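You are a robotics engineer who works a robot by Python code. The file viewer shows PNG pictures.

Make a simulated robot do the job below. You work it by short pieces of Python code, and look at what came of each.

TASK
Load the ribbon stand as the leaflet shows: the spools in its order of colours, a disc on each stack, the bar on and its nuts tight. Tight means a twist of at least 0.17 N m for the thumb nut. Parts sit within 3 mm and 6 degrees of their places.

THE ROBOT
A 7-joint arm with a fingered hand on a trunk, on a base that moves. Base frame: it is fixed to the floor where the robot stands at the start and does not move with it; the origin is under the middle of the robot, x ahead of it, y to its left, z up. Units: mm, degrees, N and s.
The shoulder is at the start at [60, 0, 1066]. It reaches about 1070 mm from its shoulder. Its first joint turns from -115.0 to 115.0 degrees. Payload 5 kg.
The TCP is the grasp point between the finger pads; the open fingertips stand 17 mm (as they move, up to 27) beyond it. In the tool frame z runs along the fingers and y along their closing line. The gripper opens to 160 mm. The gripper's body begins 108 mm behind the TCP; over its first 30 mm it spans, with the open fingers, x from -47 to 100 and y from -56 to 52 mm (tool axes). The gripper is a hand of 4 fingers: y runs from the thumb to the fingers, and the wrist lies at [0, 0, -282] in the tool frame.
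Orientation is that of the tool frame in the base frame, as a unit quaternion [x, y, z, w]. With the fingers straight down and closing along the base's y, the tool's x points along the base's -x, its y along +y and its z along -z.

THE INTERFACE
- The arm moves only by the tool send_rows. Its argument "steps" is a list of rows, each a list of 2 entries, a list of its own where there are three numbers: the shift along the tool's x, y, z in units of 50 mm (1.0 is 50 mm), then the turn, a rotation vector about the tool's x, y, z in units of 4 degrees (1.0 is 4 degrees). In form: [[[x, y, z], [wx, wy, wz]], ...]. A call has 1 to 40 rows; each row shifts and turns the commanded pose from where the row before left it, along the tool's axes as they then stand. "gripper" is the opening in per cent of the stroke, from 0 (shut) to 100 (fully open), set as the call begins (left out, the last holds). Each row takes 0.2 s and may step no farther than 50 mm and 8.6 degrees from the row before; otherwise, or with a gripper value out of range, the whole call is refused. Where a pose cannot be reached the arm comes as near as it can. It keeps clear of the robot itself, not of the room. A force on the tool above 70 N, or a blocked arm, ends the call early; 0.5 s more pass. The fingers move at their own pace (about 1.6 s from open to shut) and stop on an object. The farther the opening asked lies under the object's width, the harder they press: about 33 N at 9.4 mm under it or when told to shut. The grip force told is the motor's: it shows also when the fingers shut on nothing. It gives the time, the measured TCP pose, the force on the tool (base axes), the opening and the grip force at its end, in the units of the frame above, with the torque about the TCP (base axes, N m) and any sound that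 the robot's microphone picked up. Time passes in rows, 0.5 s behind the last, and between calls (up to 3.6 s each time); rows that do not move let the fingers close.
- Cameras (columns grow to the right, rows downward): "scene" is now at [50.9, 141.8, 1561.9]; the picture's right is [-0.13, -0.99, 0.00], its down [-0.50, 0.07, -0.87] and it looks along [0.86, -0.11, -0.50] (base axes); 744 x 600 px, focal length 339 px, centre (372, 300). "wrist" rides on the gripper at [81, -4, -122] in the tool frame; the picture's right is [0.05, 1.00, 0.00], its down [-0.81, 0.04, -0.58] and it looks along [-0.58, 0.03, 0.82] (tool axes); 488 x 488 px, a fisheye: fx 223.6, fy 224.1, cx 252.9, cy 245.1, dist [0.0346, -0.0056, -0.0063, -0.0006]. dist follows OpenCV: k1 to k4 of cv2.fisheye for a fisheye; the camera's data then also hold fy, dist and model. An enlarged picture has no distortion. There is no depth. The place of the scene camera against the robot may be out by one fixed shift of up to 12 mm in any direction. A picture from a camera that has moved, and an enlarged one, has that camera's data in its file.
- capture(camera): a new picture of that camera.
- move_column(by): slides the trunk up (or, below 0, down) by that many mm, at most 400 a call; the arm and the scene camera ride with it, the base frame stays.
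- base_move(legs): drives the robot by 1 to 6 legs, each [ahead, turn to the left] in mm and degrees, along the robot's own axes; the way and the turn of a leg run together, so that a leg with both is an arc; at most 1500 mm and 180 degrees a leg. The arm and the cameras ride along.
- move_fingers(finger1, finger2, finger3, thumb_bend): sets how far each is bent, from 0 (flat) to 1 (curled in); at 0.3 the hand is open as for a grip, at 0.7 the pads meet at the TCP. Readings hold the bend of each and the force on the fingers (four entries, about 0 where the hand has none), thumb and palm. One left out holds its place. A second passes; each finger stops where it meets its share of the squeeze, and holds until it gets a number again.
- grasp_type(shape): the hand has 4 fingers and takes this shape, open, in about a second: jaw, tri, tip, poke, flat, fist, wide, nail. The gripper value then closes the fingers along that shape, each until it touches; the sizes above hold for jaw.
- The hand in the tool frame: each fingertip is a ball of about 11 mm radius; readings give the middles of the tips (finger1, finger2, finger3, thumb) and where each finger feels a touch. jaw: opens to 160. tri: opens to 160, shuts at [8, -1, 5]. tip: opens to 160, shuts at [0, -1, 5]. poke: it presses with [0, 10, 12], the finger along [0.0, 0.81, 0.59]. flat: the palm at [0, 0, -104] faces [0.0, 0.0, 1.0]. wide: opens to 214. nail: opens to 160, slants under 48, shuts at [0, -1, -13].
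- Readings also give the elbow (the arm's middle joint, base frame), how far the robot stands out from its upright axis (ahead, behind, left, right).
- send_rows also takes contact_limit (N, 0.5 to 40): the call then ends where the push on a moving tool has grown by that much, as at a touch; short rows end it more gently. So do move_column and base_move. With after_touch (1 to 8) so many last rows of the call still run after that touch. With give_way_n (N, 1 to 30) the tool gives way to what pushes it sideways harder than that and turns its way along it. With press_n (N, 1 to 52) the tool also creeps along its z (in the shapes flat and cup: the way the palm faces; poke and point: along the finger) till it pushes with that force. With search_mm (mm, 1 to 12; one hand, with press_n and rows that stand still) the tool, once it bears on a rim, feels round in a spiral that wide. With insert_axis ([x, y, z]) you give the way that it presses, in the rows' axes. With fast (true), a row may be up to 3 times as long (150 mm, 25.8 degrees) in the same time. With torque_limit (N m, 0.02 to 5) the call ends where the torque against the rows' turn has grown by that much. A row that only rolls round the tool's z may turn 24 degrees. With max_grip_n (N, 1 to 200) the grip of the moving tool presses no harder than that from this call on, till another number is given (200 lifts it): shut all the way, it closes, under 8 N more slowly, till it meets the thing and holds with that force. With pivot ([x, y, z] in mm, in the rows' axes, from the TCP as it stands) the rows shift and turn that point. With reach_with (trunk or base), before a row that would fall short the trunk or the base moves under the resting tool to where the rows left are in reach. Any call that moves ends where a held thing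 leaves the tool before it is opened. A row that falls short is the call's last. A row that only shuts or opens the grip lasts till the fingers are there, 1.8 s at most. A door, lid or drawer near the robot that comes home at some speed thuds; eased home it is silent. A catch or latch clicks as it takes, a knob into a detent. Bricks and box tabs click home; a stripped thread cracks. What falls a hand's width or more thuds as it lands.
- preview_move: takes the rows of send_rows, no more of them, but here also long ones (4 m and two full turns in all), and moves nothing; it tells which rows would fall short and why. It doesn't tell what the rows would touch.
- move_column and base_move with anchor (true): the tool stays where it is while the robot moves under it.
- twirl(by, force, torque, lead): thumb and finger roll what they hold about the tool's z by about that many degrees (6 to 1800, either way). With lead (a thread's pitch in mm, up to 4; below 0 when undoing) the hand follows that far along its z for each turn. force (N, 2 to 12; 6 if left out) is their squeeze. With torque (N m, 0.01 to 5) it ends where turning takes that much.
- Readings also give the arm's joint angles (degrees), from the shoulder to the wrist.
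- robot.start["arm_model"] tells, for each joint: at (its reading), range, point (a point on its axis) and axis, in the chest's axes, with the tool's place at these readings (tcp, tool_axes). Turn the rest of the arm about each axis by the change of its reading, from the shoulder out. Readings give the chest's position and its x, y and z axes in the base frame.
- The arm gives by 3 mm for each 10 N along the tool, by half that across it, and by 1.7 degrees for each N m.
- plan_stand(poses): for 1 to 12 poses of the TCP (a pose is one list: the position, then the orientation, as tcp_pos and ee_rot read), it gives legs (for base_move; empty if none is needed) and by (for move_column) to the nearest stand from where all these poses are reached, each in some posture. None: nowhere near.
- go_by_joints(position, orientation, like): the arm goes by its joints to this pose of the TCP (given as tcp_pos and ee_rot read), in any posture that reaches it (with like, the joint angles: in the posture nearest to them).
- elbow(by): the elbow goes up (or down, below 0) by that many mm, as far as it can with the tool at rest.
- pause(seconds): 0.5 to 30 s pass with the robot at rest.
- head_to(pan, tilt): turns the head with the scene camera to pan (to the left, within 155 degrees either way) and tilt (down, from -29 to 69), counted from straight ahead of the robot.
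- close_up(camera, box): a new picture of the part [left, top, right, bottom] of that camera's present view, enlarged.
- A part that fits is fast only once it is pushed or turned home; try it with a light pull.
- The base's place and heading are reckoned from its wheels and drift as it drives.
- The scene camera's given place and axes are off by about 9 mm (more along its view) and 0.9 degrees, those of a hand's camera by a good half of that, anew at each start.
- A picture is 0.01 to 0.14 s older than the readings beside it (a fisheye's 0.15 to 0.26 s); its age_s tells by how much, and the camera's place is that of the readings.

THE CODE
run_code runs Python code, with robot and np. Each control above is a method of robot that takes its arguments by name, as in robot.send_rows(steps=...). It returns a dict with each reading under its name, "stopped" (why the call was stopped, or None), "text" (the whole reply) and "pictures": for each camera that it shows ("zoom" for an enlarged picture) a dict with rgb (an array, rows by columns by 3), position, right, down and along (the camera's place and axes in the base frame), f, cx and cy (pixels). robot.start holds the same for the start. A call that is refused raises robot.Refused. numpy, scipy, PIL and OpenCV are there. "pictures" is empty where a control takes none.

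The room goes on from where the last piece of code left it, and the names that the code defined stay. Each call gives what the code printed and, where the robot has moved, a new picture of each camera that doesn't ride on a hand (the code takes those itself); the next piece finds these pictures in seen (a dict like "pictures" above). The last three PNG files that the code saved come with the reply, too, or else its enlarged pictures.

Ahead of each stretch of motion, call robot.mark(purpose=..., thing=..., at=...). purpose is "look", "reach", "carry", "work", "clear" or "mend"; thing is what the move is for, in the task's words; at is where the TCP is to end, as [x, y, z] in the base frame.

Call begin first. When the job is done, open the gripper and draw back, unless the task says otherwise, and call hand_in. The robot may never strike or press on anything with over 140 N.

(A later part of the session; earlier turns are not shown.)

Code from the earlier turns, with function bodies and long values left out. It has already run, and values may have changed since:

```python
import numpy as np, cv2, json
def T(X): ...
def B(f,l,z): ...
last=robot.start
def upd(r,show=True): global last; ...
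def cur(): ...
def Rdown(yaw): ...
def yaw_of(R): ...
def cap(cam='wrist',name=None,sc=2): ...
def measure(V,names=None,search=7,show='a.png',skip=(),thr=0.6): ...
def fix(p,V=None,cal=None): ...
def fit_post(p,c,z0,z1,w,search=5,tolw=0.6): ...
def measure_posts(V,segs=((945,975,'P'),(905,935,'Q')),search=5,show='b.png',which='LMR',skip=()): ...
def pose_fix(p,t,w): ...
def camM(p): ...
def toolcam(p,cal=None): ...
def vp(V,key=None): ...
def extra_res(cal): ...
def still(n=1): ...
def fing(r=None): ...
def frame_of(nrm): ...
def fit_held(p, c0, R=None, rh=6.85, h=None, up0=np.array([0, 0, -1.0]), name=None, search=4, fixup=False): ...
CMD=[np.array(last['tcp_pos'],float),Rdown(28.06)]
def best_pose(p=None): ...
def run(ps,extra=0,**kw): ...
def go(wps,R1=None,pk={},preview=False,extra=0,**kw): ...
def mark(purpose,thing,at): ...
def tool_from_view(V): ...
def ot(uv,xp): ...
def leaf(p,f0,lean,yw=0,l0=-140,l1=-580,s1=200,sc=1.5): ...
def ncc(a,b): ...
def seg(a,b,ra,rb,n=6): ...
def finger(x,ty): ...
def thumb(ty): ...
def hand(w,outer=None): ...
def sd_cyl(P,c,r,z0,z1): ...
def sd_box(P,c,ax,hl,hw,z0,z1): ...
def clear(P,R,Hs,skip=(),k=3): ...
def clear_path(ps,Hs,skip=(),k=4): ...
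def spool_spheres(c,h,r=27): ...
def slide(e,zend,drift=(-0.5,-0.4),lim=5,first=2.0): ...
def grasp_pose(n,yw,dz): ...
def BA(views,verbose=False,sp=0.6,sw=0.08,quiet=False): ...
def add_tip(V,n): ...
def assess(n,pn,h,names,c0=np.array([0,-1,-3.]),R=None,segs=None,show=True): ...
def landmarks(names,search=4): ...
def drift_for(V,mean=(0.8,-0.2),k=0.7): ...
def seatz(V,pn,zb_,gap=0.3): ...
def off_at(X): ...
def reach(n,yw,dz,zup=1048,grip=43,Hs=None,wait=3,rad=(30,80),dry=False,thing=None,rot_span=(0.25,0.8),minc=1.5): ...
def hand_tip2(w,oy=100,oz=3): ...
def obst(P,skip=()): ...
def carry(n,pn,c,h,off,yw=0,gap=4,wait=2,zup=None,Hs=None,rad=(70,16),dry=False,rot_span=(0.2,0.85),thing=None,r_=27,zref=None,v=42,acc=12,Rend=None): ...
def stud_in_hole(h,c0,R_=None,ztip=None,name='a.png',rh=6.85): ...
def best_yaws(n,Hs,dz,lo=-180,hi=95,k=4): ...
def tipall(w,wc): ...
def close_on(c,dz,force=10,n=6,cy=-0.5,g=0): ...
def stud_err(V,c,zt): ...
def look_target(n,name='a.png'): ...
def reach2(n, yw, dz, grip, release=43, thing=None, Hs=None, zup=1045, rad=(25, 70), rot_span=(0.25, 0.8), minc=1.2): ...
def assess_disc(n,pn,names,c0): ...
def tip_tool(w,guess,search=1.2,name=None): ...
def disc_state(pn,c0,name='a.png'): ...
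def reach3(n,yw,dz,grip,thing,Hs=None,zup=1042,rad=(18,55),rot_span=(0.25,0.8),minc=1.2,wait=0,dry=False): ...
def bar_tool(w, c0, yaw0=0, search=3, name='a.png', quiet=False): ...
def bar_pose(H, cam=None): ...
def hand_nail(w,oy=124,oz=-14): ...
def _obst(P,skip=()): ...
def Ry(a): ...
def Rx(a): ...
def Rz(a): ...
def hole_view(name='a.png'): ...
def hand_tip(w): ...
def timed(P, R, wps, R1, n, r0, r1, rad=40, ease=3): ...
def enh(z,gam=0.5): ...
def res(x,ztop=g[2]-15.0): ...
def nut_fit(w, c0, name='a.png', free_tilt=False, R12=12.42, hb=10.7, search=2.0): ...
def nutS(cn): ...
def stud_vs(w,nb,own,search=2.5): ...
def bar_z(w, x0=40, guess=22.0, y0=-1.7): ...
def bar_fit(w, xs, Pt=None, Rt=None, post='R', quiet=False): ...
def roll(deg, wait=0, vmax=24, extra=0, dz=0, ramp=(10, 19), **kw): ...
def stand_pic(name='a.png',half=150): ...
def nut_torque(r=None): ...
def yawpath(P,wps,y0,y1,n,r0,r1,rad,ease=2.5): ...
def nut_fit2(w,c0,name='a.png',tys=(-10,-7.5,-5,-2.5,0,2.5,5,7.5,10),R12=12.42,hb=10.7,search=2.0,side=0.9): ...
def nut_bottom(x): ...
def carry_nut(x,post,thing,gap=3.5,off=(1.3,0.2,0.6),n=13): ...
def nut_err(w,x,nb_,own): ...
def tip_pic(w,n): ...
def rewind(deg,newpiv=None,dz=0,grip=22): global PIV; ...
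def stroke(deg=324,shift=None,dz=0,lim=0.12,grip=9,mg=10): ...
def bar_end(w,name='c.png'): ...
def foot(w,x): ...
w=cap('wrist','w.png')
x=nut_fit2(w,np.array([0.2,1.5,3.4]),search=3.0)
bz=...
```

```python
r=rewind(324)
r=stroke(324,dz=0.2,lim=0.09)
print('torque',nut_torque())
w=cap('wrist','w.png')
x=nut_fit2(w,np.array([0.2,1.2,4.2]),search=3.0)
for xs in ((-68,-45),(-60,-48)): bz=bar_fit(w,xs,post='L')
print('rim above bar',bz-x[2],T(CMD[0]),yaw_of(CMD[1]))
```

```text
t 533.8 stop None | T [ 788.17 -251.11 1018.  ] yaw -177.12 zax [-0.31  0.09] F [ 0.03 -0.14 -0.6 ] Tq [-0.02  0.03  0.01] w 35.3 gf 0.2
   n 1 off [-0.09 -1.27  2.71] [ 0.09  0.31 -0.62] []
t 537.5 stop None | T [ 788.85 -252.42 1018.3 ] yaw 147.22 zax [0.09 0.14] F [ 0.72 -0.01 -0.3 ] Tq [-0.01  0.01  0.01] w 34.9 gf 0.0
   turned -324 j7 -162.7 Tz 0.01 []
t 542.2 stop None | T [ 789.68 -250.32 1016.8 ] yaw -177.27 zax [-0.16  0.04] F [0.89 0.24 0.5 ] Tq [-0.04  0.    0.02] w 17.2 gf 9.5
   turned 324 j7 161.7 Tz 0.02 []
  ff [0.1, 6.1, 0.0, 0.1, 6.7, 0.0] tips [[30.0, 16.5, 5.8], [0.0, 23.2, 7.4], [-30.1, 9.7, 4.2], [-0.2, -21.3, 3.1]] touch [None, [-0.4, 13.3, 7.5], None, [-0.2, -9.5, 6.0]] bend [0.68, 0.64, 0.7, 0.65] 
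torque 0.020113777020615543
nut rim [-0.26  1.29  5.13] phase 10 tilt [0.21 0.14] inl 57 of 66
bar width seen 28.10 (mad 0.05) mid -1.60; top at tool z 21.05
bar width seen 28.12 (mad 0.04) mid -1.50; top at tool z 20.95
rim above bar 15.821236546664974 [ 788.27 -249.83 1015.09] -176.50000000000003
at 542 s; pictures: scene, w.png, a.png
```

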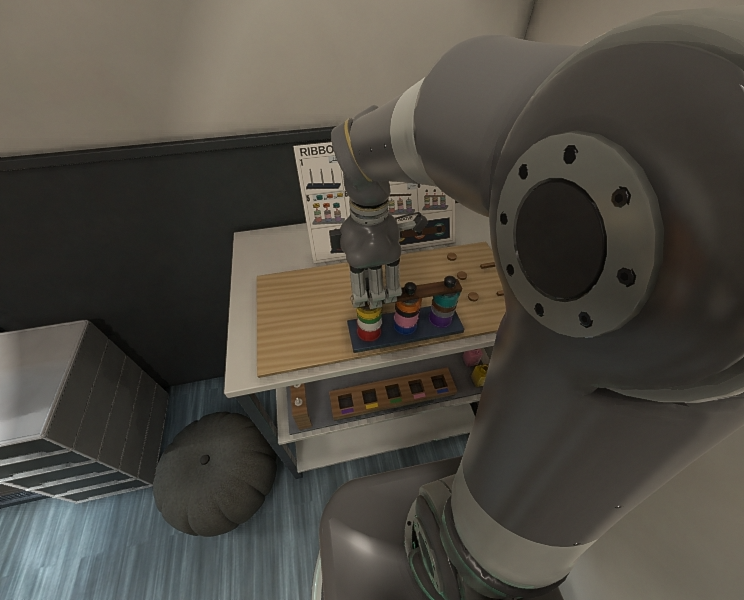

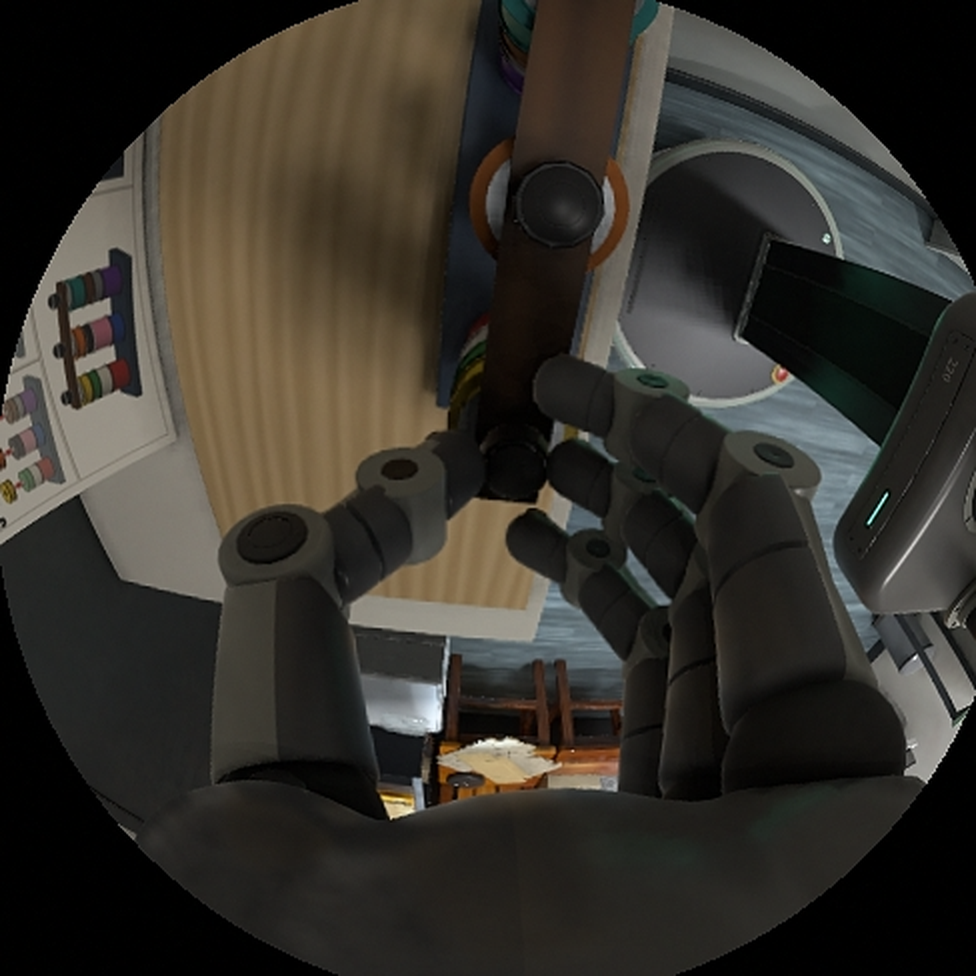

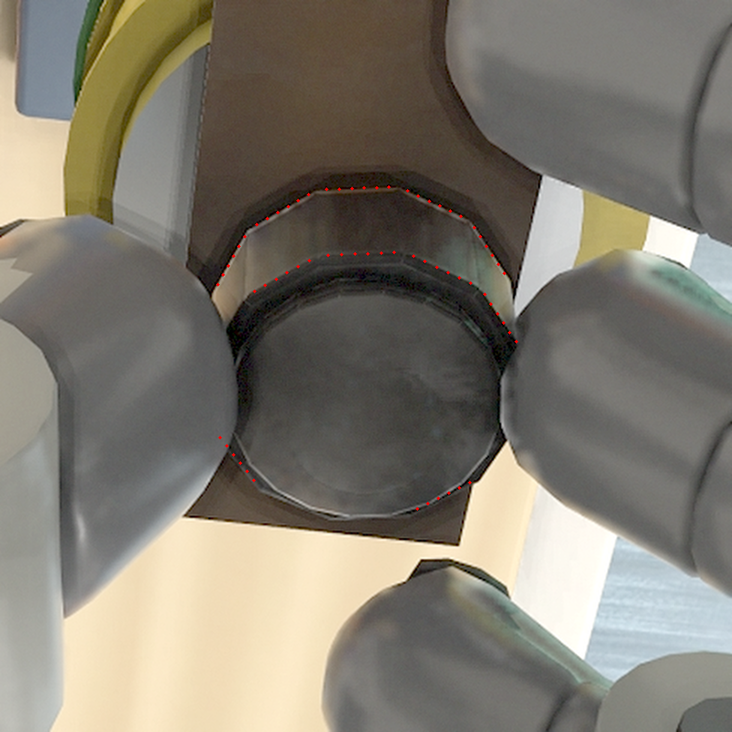

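```python
r=rewind(235)
r=roll(235,wait=3,vmax=14,ramp=(7,),gripper=9,max_grip_n=10,torque_limit=0.09); fing()
if r['stopped']:
    CMD[1]=Rdown(yaw_of(cur()[1]))
print('torque',nut_torque(),T(CMD[0]),yaw_of(CMD[1]))
w=cap('wrist','w.png')
x=nut_fit2(w,np.array([0.2,1.2,4.6]),search=3.0)
```

```text
t 543.5 stop None | T [ 789.6  -250.27 1016.9 ] yaw -177.02 zax [-0.16  0.04] F [ 0.44 -0.06  0.2 ] Tq [-0.01 -0.02  0.01] w 34.8 gf 0.0
   n 1 off [ 1.33 -0.43  1.81] [ 0.04  0.16 -0.52] []
t 546.4 stop None | T [ 786.6  -253.06 1018.2 ] yaw 58.01 zax [-0.03  0.16] F [-0.92 -0.46  0.  ] Tq [0.01 0.01 0.  ] w 34.9 gf 0.1
   turned -235 j7 -73.9 Tz 0.00 []
t 552.1 stop stopped in row 21: the torque grew by the amount asked; the commanded pose is now the measured one | T [ 790.5  -251.25 1020.6 ] yaw -177.02 zax [-0.06  0.1 ] F [-0.2  -0.47  2.3 ] Tq [-0.01 -0.    0.08] w 16.8 gf 5.0
   turned 235 j7 161.2 Tz 0.08 []
  ff [0.0, 6.4, 0.0, 0.0, 5.5, 0.0] tips [[30.0, 16.0, 5.3], [0.0, 21.9, 6.6], [-30.0, 14.4, 5.8], [-0.4, -19.8, 3.2]] touch [None, [-0.1, 13.4, 10.0], None, [-0.4, -10.1, 9.7]] bend [0.68, 0.64, 0.69, 0.66] 
torque 0.07935780246750465 [ 788.27 -249.83 1015.09] -177.01734629509713
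nut rim [-0.19  1.51  8.03] phase 22 tilt [ 0.54 -0.09] inl 51 of 66
at 552 s; pictures: scene, w.png, a.png
```

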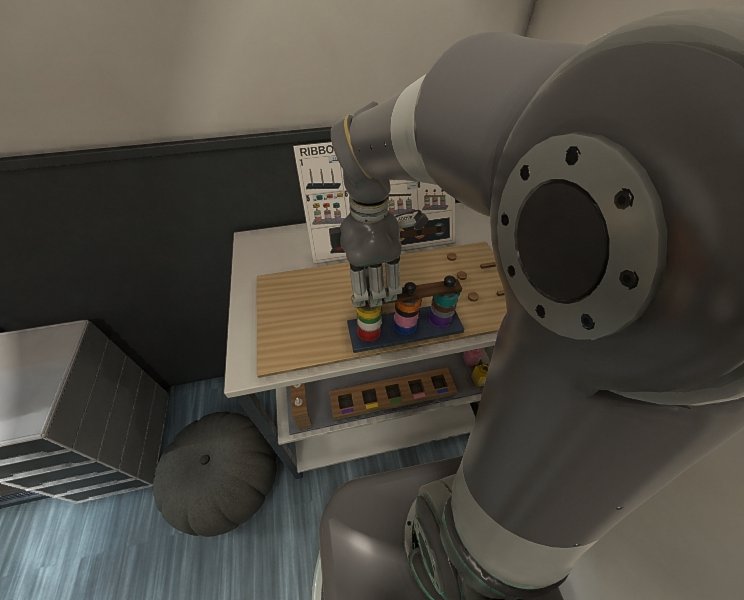

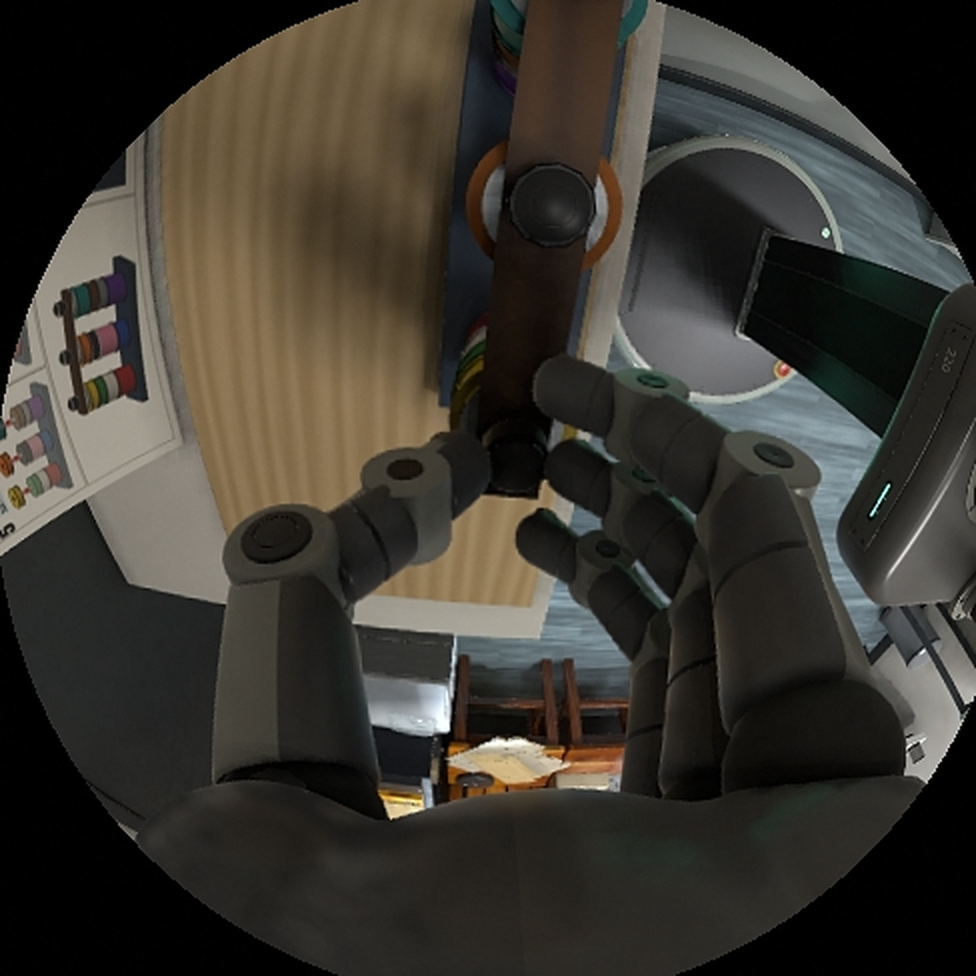

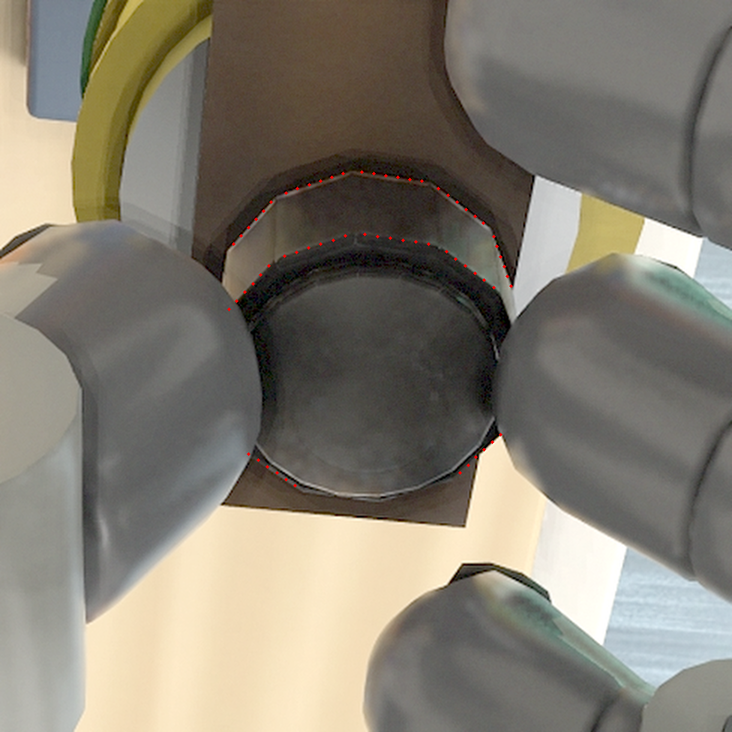

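```python
for xs in ((-68,-45),(-60,-48)): bz=bar_fit(w,xs,post='L')
for z0 in (7,8,9): x=nut_fit2(w,np.array([-0.2,1.5,z0]),search=1.5); print('rim above bar',bz-x[2])
print(last['text'])
```

```text
bar width seen 28.26 (mad 0.00) mid -0.11; top at tool z 24.92
bar width seen 28.28 (mad 0.02) mid -0.09; top at tool z 24.82
nut rim [-0.29  1.57  8.18] phase 22 tilt [ 0.4  -0.13] inl 57 of 66
rim above bar 16.637664672188166
nut rim [-0.23  1.51  8.1 ] phase 22 tilt [ 0.53 -0.06] inl 53 of 66
rim above bar 16.71864224900088
nut rim [-1.3   1.63 10.29] phase 22 tilt [-0.02 -0.02] inl 55 of 66
rim above bar 14.533090551494594
clock: 552.1
tcp_pos: [794.2, 239.3, 1020.6]
ee_rot: [0.896, -0.443, -0.001, 0.0]
wrist_force: [0.1, -0.5, 2.3]
wrist_torque: [-0.01, -0.01, 0.08]
gripper_width: 16.8
gripper_force: 5.0
shape: jaw
bend: [0.68, 0.64, 0.69, 0.66]
finger forces: [0.0, 6.4, 0.0, 0.0, 5.5, 0.0]
fingertips: [[30.0, 16.0, 5.3], [0.0, 21.9, 6.6], [-30.0, 14.4, 5.8], [-0.4, -19.8, 3.2]]
touch: [-, [-0.1, 13.4, 10.0], -, [-0.4, -10.1, 9.7]]
joint angles: [-6.1, 2.0, -0.2, 116.0, -20.4, 73.2, 161.2]
elbow: [510.7, 9.7, 1451.7]
joints allow a turn about the tool's z of: [10.0, -330.0]
trunk travel left (down, up): [-675.0, 315.0]
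robot x, y, heading: [420.5, -55.7, 33.1]
stands out: [552.0, 302.0, 345.0, 345.0]
chest position: [419.3, -56.7, 1066.5]
chest axes: [[0.8385, 0.545, 0.0001], [-0.545, 0.8385, 0.0001], [-0.0001, -0.0001, 1.0]]
head pan, tilt: [-12.1, 50.0]
stopped in row 21: the torque grew by the amount asked; the commanded pose is now the measured one
at 552 s; pictures: a.png
```

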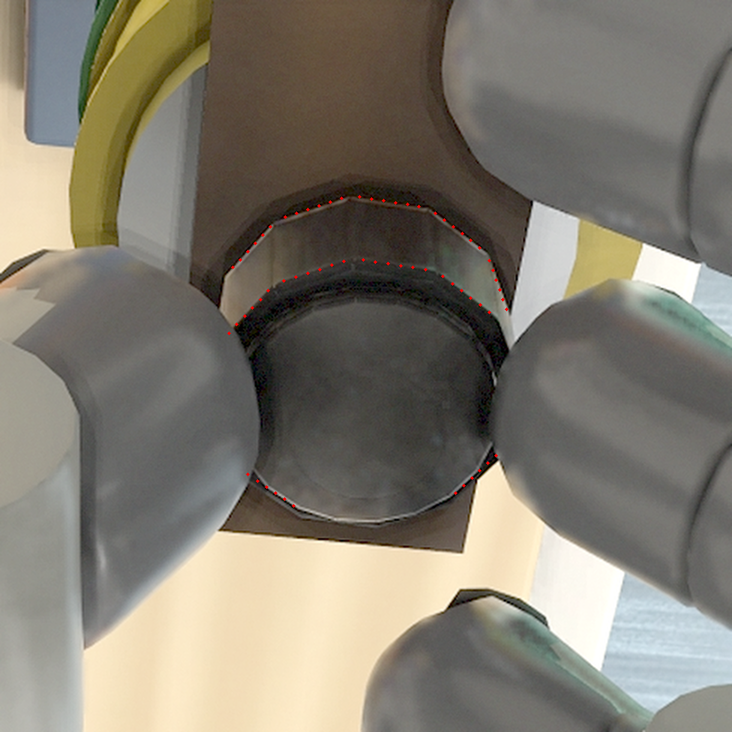

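```python
CMD[0]=cur()[0]; CMD[1]=Rdown(yaw_of(cur()[1])); PIV=np.array([-0.2,1.5,0.])
r=rewind(60,[0.2,1.5,0],dz=4.0); fing()
w=cap('wrist','w.png')
x=nut_fit2(w,np.array([0.2,1.5,4.4]),search=3.0)
```

```text
t 553.5 stop None | T [ 790.52 -250.17 1019.8 ] yaw -177.02 zax [-0.16  0.04] F [ 0.17 -0.11 -0.6 ] Tq [-0.   -0.04  0.01] w 35.4 gf 0.0
   n 1 off [ 0.03  0.68 -0.8 ] [ 0.04  0.16 -0.  ] []
t 554.9 stop None | T [ 789.76 -248.44 1015.5 ] yaw -116.83 zax [-0.14  0.22] F [-0.5  -0.38  0.8 ] Tq [-0.01  0.01 -0.01] w 35.8 gf 0.1
   turned -60 j7 101.4 Tz -0.01 []
  ff [0.0, 0.0, 0.0, 0.1, 0.1, 0.1] tips [[30.1, 26.1, 6.5], [0.2, 29.0, 6.2], [-30.0, 27.9, 5.6], [0.1, -30.2, 3.9]] touch None bend [0.62, 0.61, 0.61, 0.61] 
nut rim [-0.18  0.11  3.12] phase 21 tilt [ 0.48 -0.09] inl 63 of 66
at 555 s; pictures: scene, w.png, a.png
```

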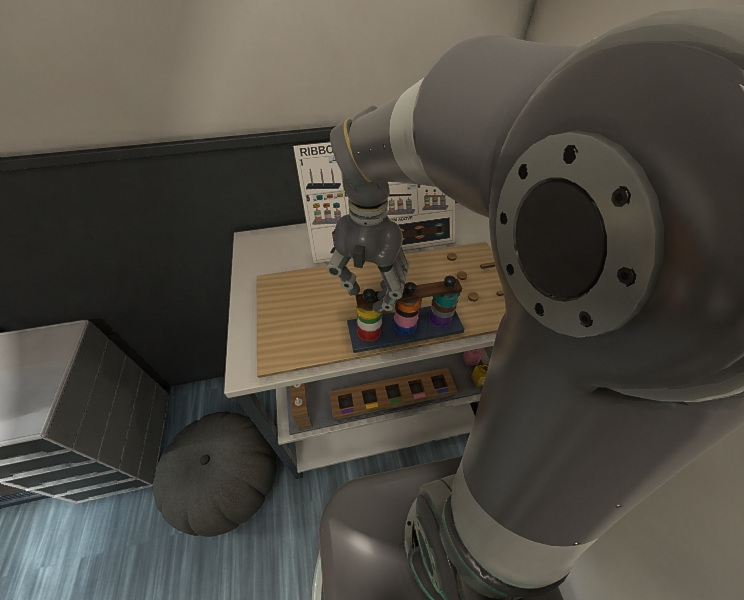

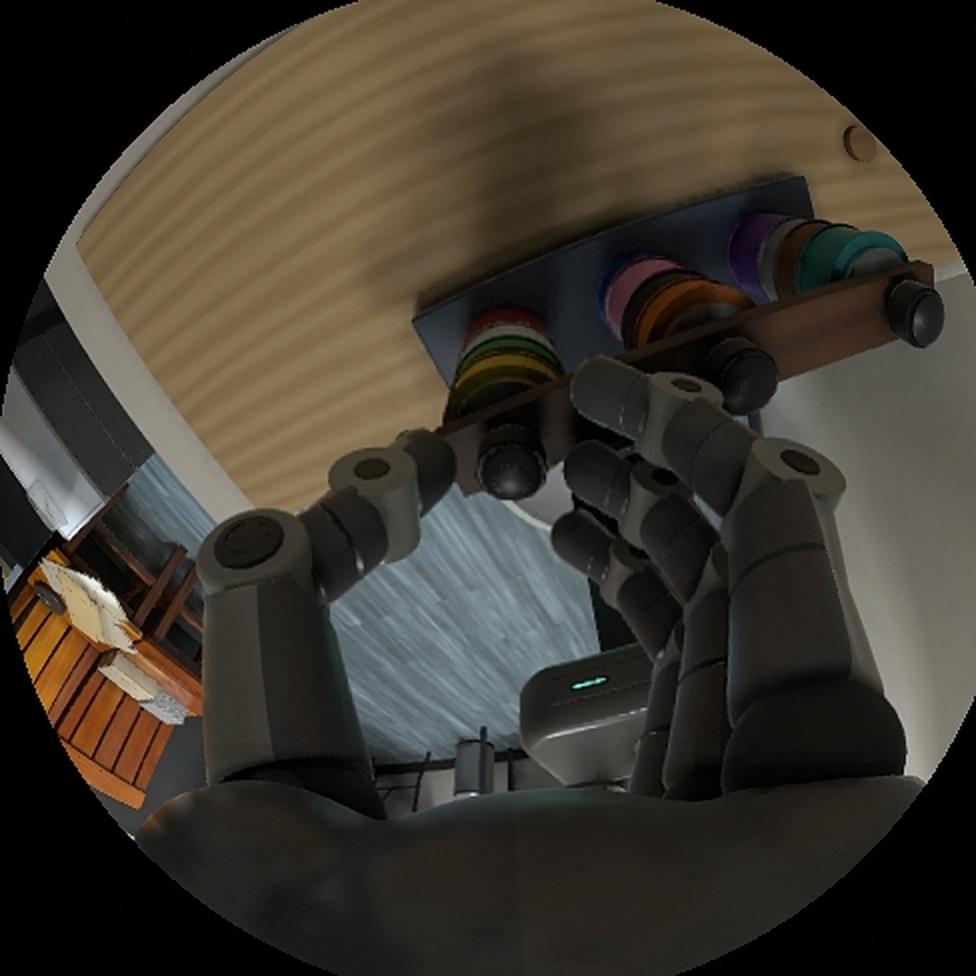

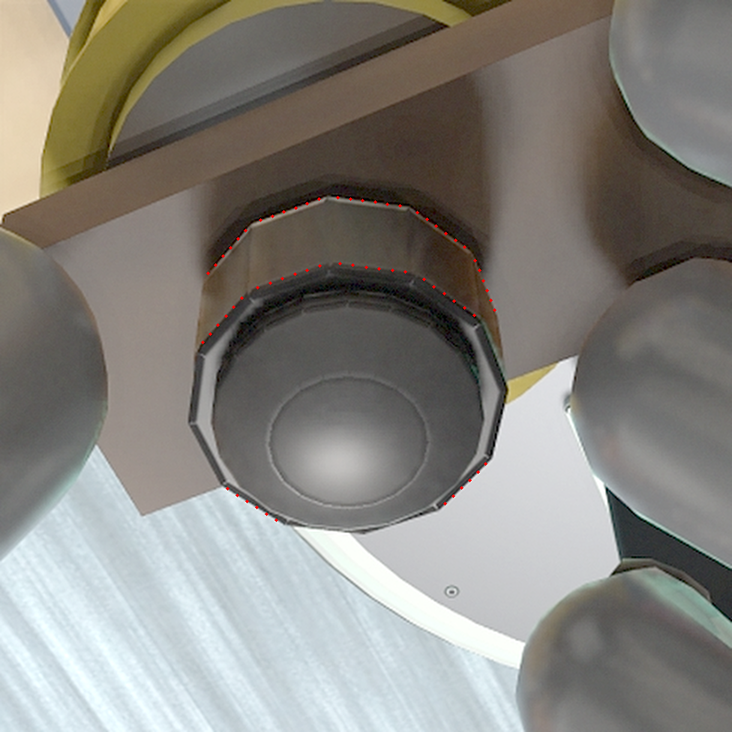

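```python
r=run([(CMD[0]+CMD[1]@np.array([-0.4,-1.3,-0.7]),CMD[1].copy())],gripper=9,max_grip_n=10); fing()
PIV=np.array([0.2,1.4,0.])
r=roll(62,vmax=5,ramp=(),torque_limit=0.09); fing()
if r['stopped']:
    CMD[0]=cur()[0]; CMD[1]=Rdown(yaw_of(cur()[1]))
print('torque',nut_torque(),T(CMD[0]),yaw_of(CMD[1]))
w=cap('wrist','w.png')
x=nut_fit2(w,np.array([0.2,1.4,4.0]),search=3.0)
```

```text
t 555.6 stop None | T [ 790.57 -247.78 1016.1 ] yaw -116.95 zax [-0.2   0.12] F [-1.49 -1.65  0.7 ] Tq [-0.08 -0.01  0.01] w 25.6 gf 0.1
   n 1 off [ 0.84  0.58 -1.2 ] [0.12 0.2  0.07] []
  ff [0.0, 2.3, 0.0, 0.0, 0.0, 0.1] tips [[30.3, 21.3, 5.9], [-0.4, 23.8, 6.5], [-29.4, 22.5, 5.7], [-0.2, -24.9, 4.3]] touch [None, [-0.1, 15.0, 6.9], None, None] bend [0.64, 0.63, 0.64, 0.63] 
t 557.3 stop stopped in row 5: the torque grew by the amount asked; the commanded pose is now the measured one | T [ 791.01 -248.2  1017.5 ] yaw -136.69 zax [-0.09  0.07] F [ 1.49 -0.66  1.2 ] Tq [-0.01 -0.01  0.09] w 19.0 gf 9.9
   turned 20 j7 121.4 Tz 0.09 []
  ff [0.0, 5.9, 0.0, 0.0, 5.6, 0.0] tips [[30.5, 15.3, 3.9], [-0.4, 23.8, 6.5], [-29.6, 16.6, 4.9], [0.1, -19.6, 2.9]] touch [None, [-1.0, 15.4, 6.8], None, [0.1, -9.9, 5.8]] bend [0.69, 0.63, 0.68, 0.65] 
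torque 0.08777397514322362 [ 791.01 -248.2  1017.5 ] -136.6879793280611
nut rim [0.38 2.27 4.21] phase 2 tilt [ 0.51 -0.25] inl 62 of 60
at 557 s; pictures: scene, w.png, a.png
```

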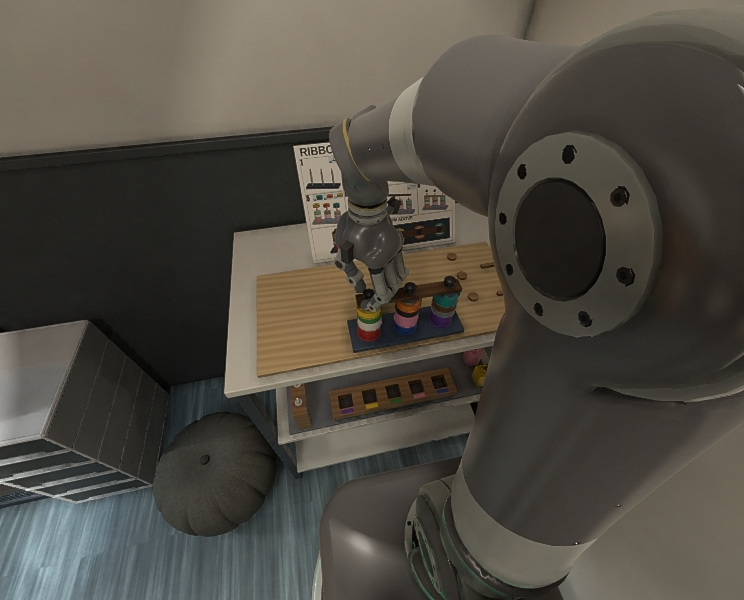

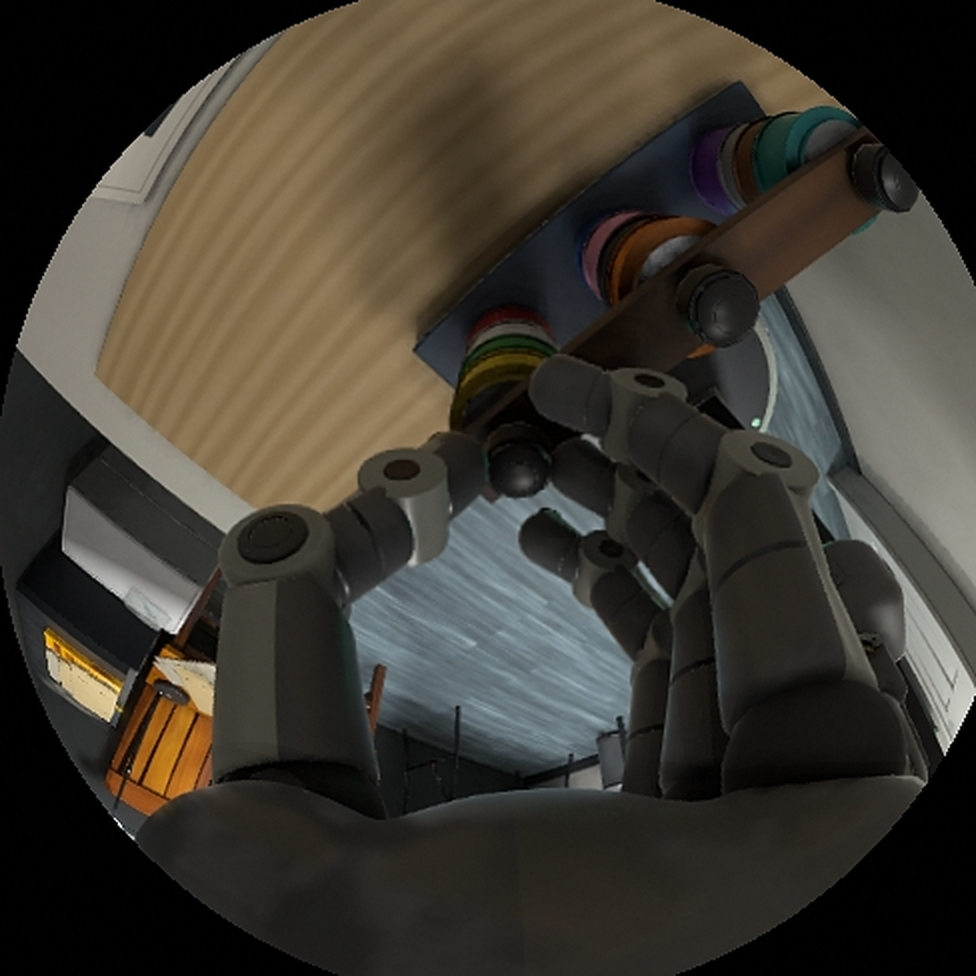

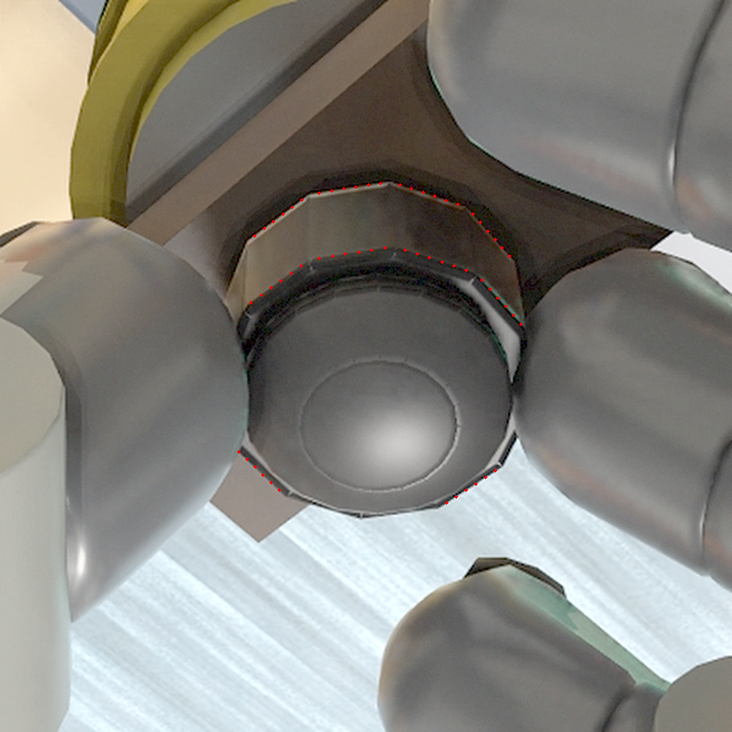

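```python
P0=CMD[0].copy(); R=CMD[1].copy()
r=run([(P0+R@np.array([0.1*f,-3.3*f,0.7*f]),R) for f in (.1,.35,.6,.8,.95,1)],gripper=0,max_grip_n=33); fing()
PIV=np.array([0.3,5.4,0.]); print('torque',nut_torque())
if np.linalg.norm(r['wrist_force'][:2])<4.2:
    r=roll(42,vmax=3,ramp=(),torque_limit=0.15); fing()
    if r['stopped']:
        CMD[0]=cur()[0]; CMD[1]=Rdown(yaw_of(cur()[1]))
    print('torque',nut_torque(),T(CMD[0]),yaw_of(CMD[1]))
w=cap('wrist','w.png')
x=nut_fit2(w,np.array([0.3,5.5,3.6]),search=3.0)
```

```text
t 559.0 stop None | T [ 793.01 -246.17 1018.5 ] yaw -136.69 zax [0.07 0.09] F [ 1.69 -0.19  4.  ] Tq [-0.07  0.01  0.08] w 10.7 gf 33.3
   n 6 off [-0.48 -0.16  1.7 ] [ 0.09 -0.07 -0.  ] []
  ff [0.0, 20.3, 0.0, 0.0, 19.4, 0.0] tips [[30.4, 0.7, 1.1], [-0.2, 25.7, 7.1], [-29.6, 2.3, 1.2], [0.3, -13.7, 1.5]] touch [None, [-1.0, 19.1, 7.1], None, [-1.0, -6.4, 6.8]] bend [0.74, 0.62, 0.74, 0.68] 
torque 0.0726747180050546
t 560.5 stop stopped in row 4: the torque grew by the amount asked; the commanded pose is now the measured one | T [ 794.62 -248.25 1020.  ] yaw -146.41 zax [0.16 0.32] F [ 0.12 -1.42  1.  ] Tq [ 0.04 -0.1   0.12] w 8.9 gf 33.1
   turned 10 j7 130.9 Tz 0.12 []
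  ff [0.0, 21.9, 0.0, 0.1, 18.8, 0.0] tips [[30.6, -0.8, -0.2], [0.6, 27.4, 9.5], [-30.3, 1.1, 0.1], [-0.2, -12.1, 2.2]] touch [None, [-0.9, 20.1, 9.3], None, [-0.9, -4.9, 7.5]] bend [0.75, 0.61, 0.75, 0.69] 
torque 0.11347267843707377 [ 794.62 -248.25 1020.  ] -146.41381847361072
nut rim [0.31 6.21 5.01] phase 25 tilt [-0.88  0.09] inl 23 of 60
at 561 s; pictures: scene, w.png, a.png
```

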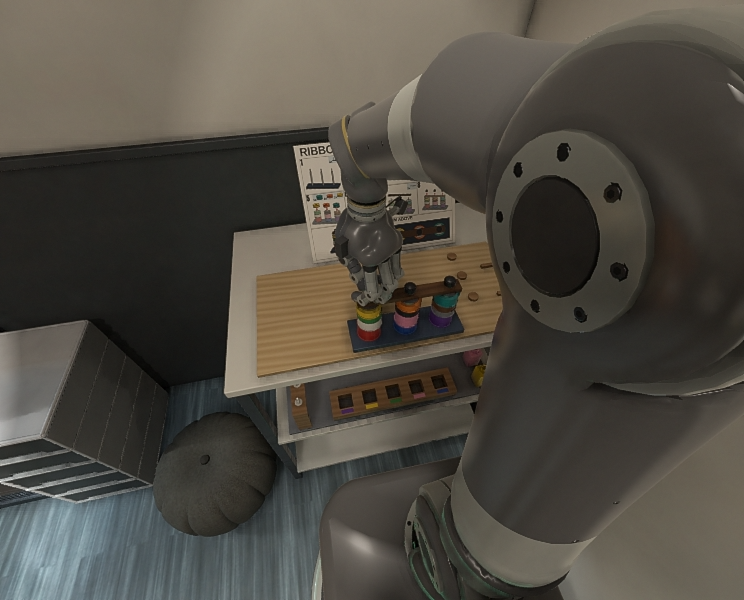

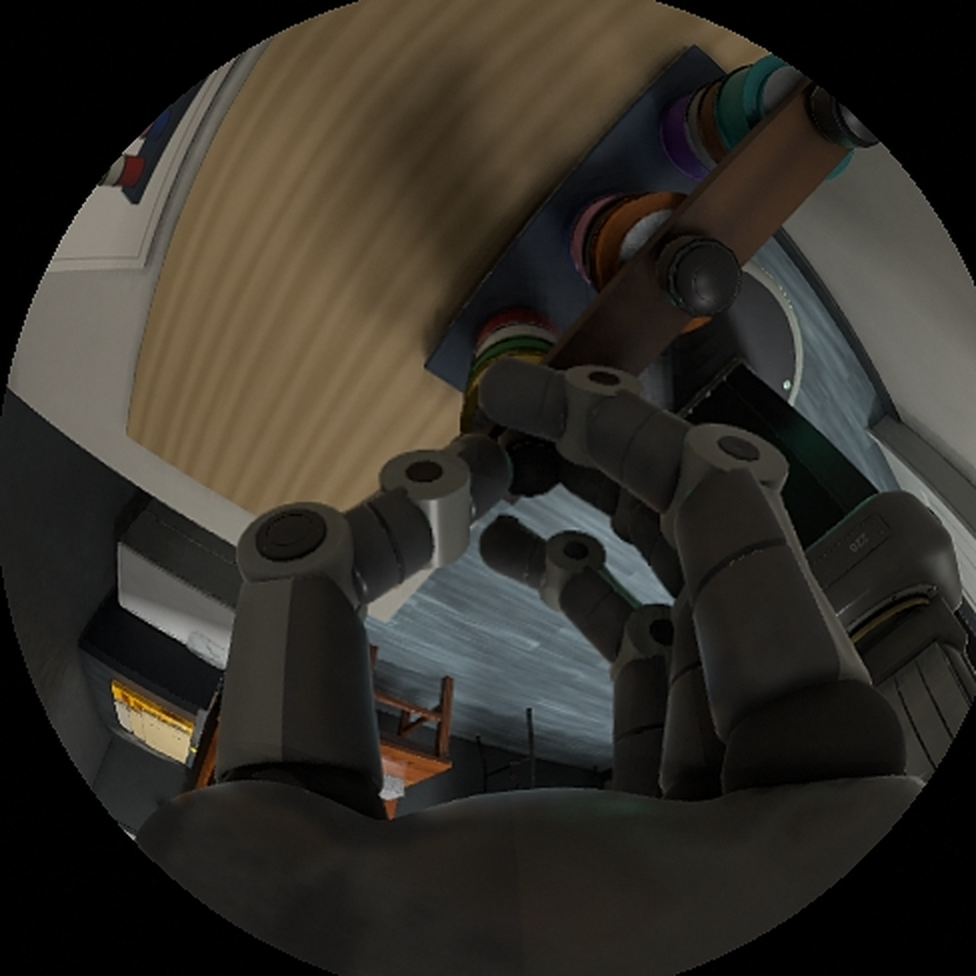

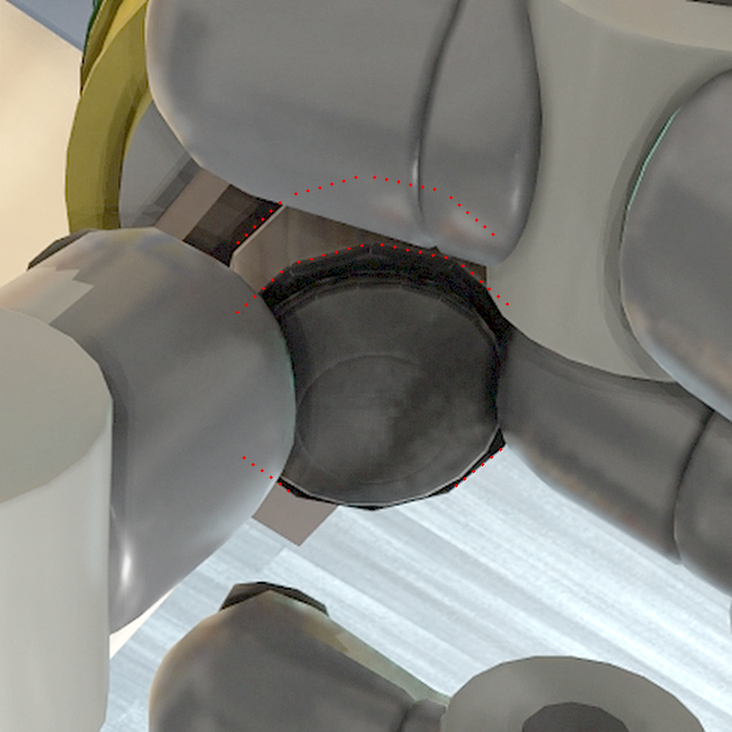

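```python
PIV=np.array([0.3,6.0,0.])
prof=[1.5,2.5]+[3]*10; dzs=[1.2,1.0]+[0]*10
rows=[[[0,0,d/50],[0,0,p/4]] for p,d in zip(prof,dzs)]
r=upd(robot.send_rows(steps=rows,pivot=[float(v) for v in PIV],torque_limit=0.14)); fing()
CMD[0]=cur()[0]; CMD[1]=Rdown(yaw_of(cur()[1]))
print('torque',nut_torque(),'j7',r['joint angles'][6],[(k,r[k]) for k in r if 'heard' in k or 'sound' in k])
w=cap('wrist','w.png')
x=nut_fit2(w,np.array([0.3,6.2,4.0]),search=3.0)
```

```text
t 563.1 stop stopped in row 7: the torque grew by the amount asked; the commanded pose is now the measured one | T [ 796.59 -250.32 1020.8 ] yaw -163.30 zax [ 0.57 -0.01] F [-3.4  -3.37  3.5 ] Tq [ 0.02 -0.05  0.17] w 6.5 gf 32.4
  ff [0.1, 22.6, 0.1, 0.1, 18.3, 0.1] tips [[30.6, -0.8, -0.2], [0.6, 27.4, 9.5], [-30.0, -0.4, 0.2], [-0.2, -10.8, 1.8]] touch [None, [-1.2, 18.6, 10.5], None, [-1.3, -3.3, 9.0]] bend [0.75, 0.61, 0.75, 0.69] 
torque 0.15776218037459894 j7 147.9 []
nut rim [0.11 5.65 6.22] phase 15 tilt [ 1.47 -8.18] inl 39 of 84
at 563 s; pictures: scene, w.png, a.png
```

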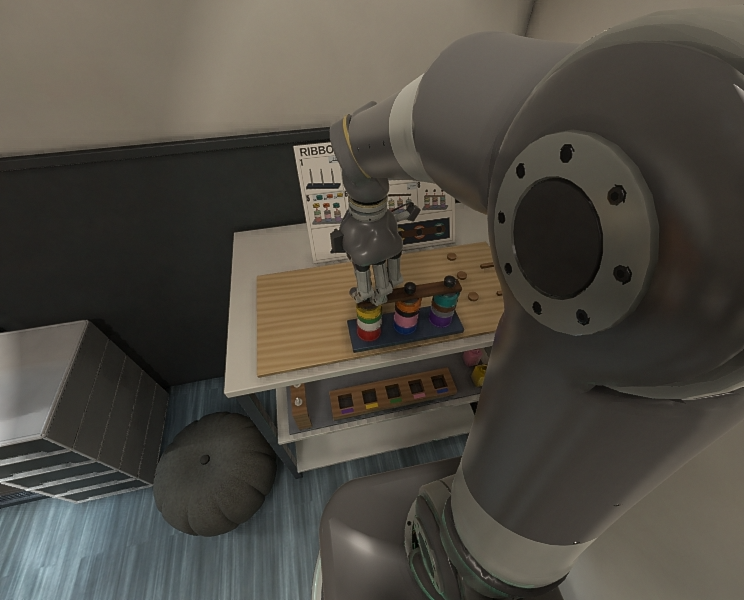

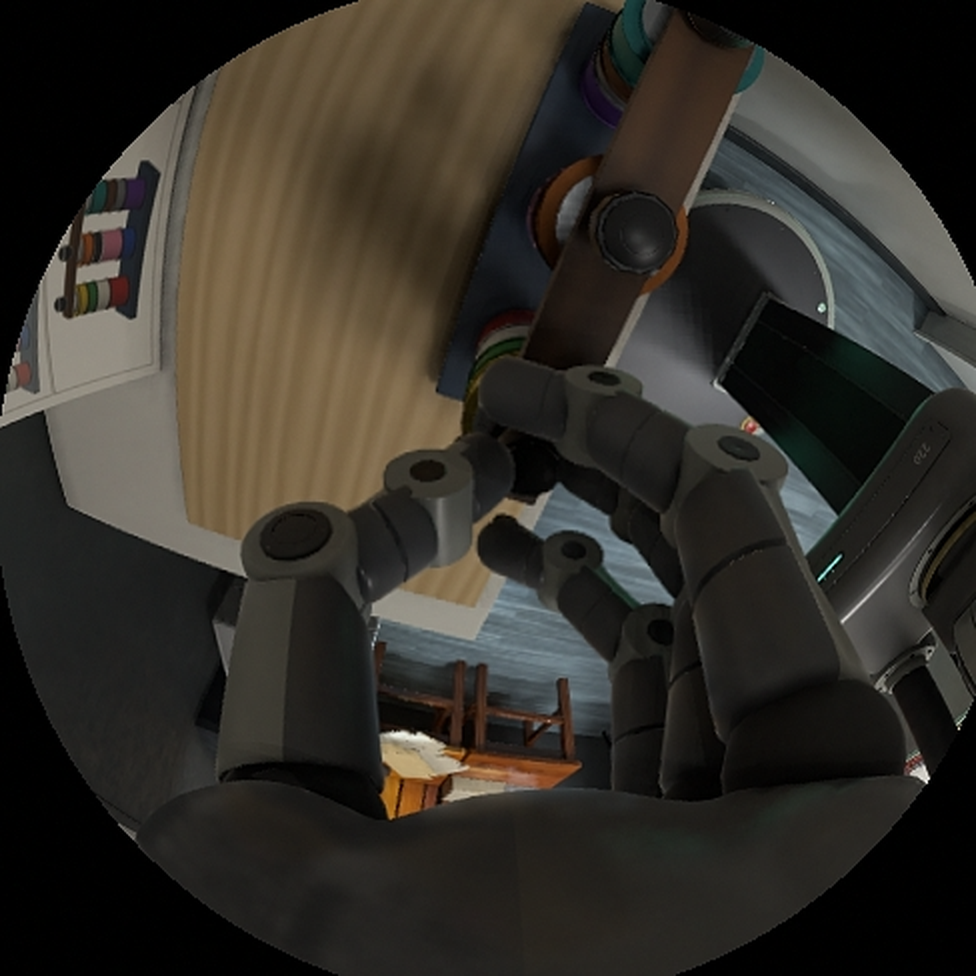

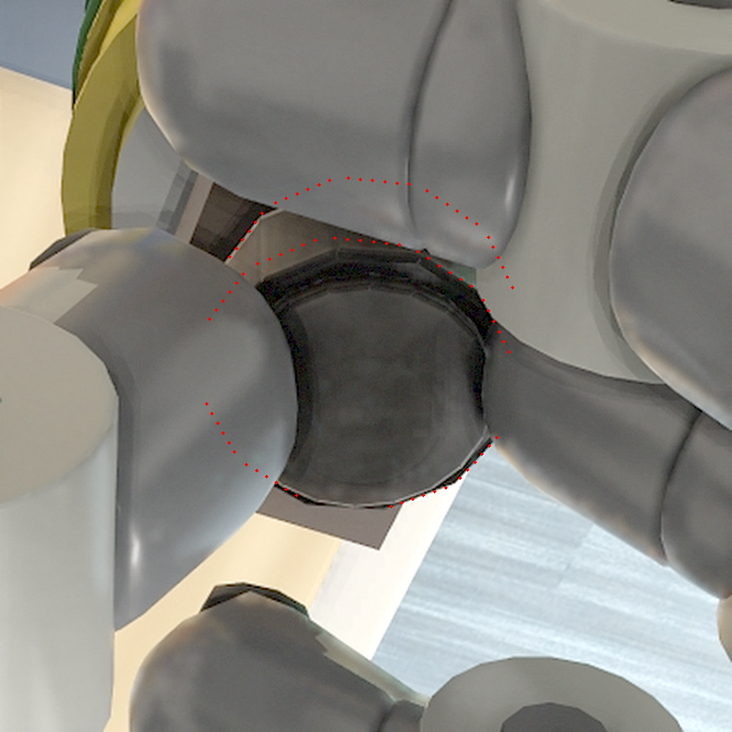

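```python
R=CMD[1]; d=R.T@B(-1.3,-0.7,-3.0)
rows=[[list(map(float,d*f/50)),[0,0,p/4]] for f,p in zip((0.35,0.35,0.3,0,0,0),(0.5,1,1.5,2,2,2))]+still(3)
r=upd(robot.send_rows(steps=rows,pivot=[float(v) for v in PIV],torque_limit=0.2)); fing()
CMD[0]=cur()[0]; CMD[1]=Rdown(yaw_of(cur()[1]))
print('torque',nut_torque(),'j7',r['joint angles'][6]); print(r['text'])
w=cap('wrist','w.png')
x=nut_fit2(w,np.array([0.3,6.2,4.0]),search=2.0,tys=(0,))
```

```text
t 565.8 stop None | T [ 794.18 -252.07 1020.5 ] yaw -172.45 zax [0.35 0.08] F [-4.41 -2.55 10.3 ] Tq [0.   0.02 0.2 ] w 6.7 gf 9.8
  ff [0.0, 14.5, 0.0, 0.0, 12.0, 0.0] tips [[30.3, 7.2, 3.7], [0.8, 25.3, 9.7], [-30.4, 8.2, 3.3], [-0.8, -14.2, 3.0]] touch [None, [-2.1, 17.8, 10.0], None, [-0.6, -6.3, 10.0]] bend [0.72, 0.62, 0.71, 0.69] 
torque 0.18970908093047834 j7 156.7
clock: 565.8
tcp_pos: [797.7, 240.7, 1020.5]
ee_rot: [0.913, -0.407, 0.001, -0.003]
wrist_force: [-2.2, -4.6, 10.3]
mean force: [-2.49, -4.81, 9.97]
wrist_torque: [-0.01, 0.02, 0.2]
gripper_width: 6.7
gripper_force: 9.8
shape: jaw
bend: [0.72, 0.62, 0.71, 0.69]
finger forces: [0.0, 14.5, 0.0, 0.0, 12.0, 0.0]
fingertips: [[30.3, 7.2, 3.7], [0.8, 25.3, 9.7], [-30.4, 8.2, 3.3], [-0.8, -14.2, 3.0]]
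touch: [-, [-2.1, 17.8, 10.0], -, [-0.6, -6.3, 10.0]]
joint angles: [-6.3, 2.3, -0.4, 115.7, -20.2, 72.7, 156.7]
elbow: [513.5, 10.8, 1450.6]
joints allow a turn about the tool's z of: [10.0, -330.0]
trunk travel left (down, up): [-675.0, 315.0]
robot x, y, heading: [420.5, -55.7, 33.1]
stands out: [553.0, 302.0, 345.0, 345.0]
chest position: [418.6, -56.9, 1064.9]
chest axes: [[0.8385, 0.5449, 0.0009], [-0.5449, 0.8385, 0.0002], [-0.0006, -0.0007, 1.0]]
head pan, tilt: [-12.1, 50.0]
nut rim [-1.5   4.69  7.99] phase 11 tilt [ 0.65 -0.64] inl 54 of 66
at 566 s; pictures: scene, w.png, a.png
```

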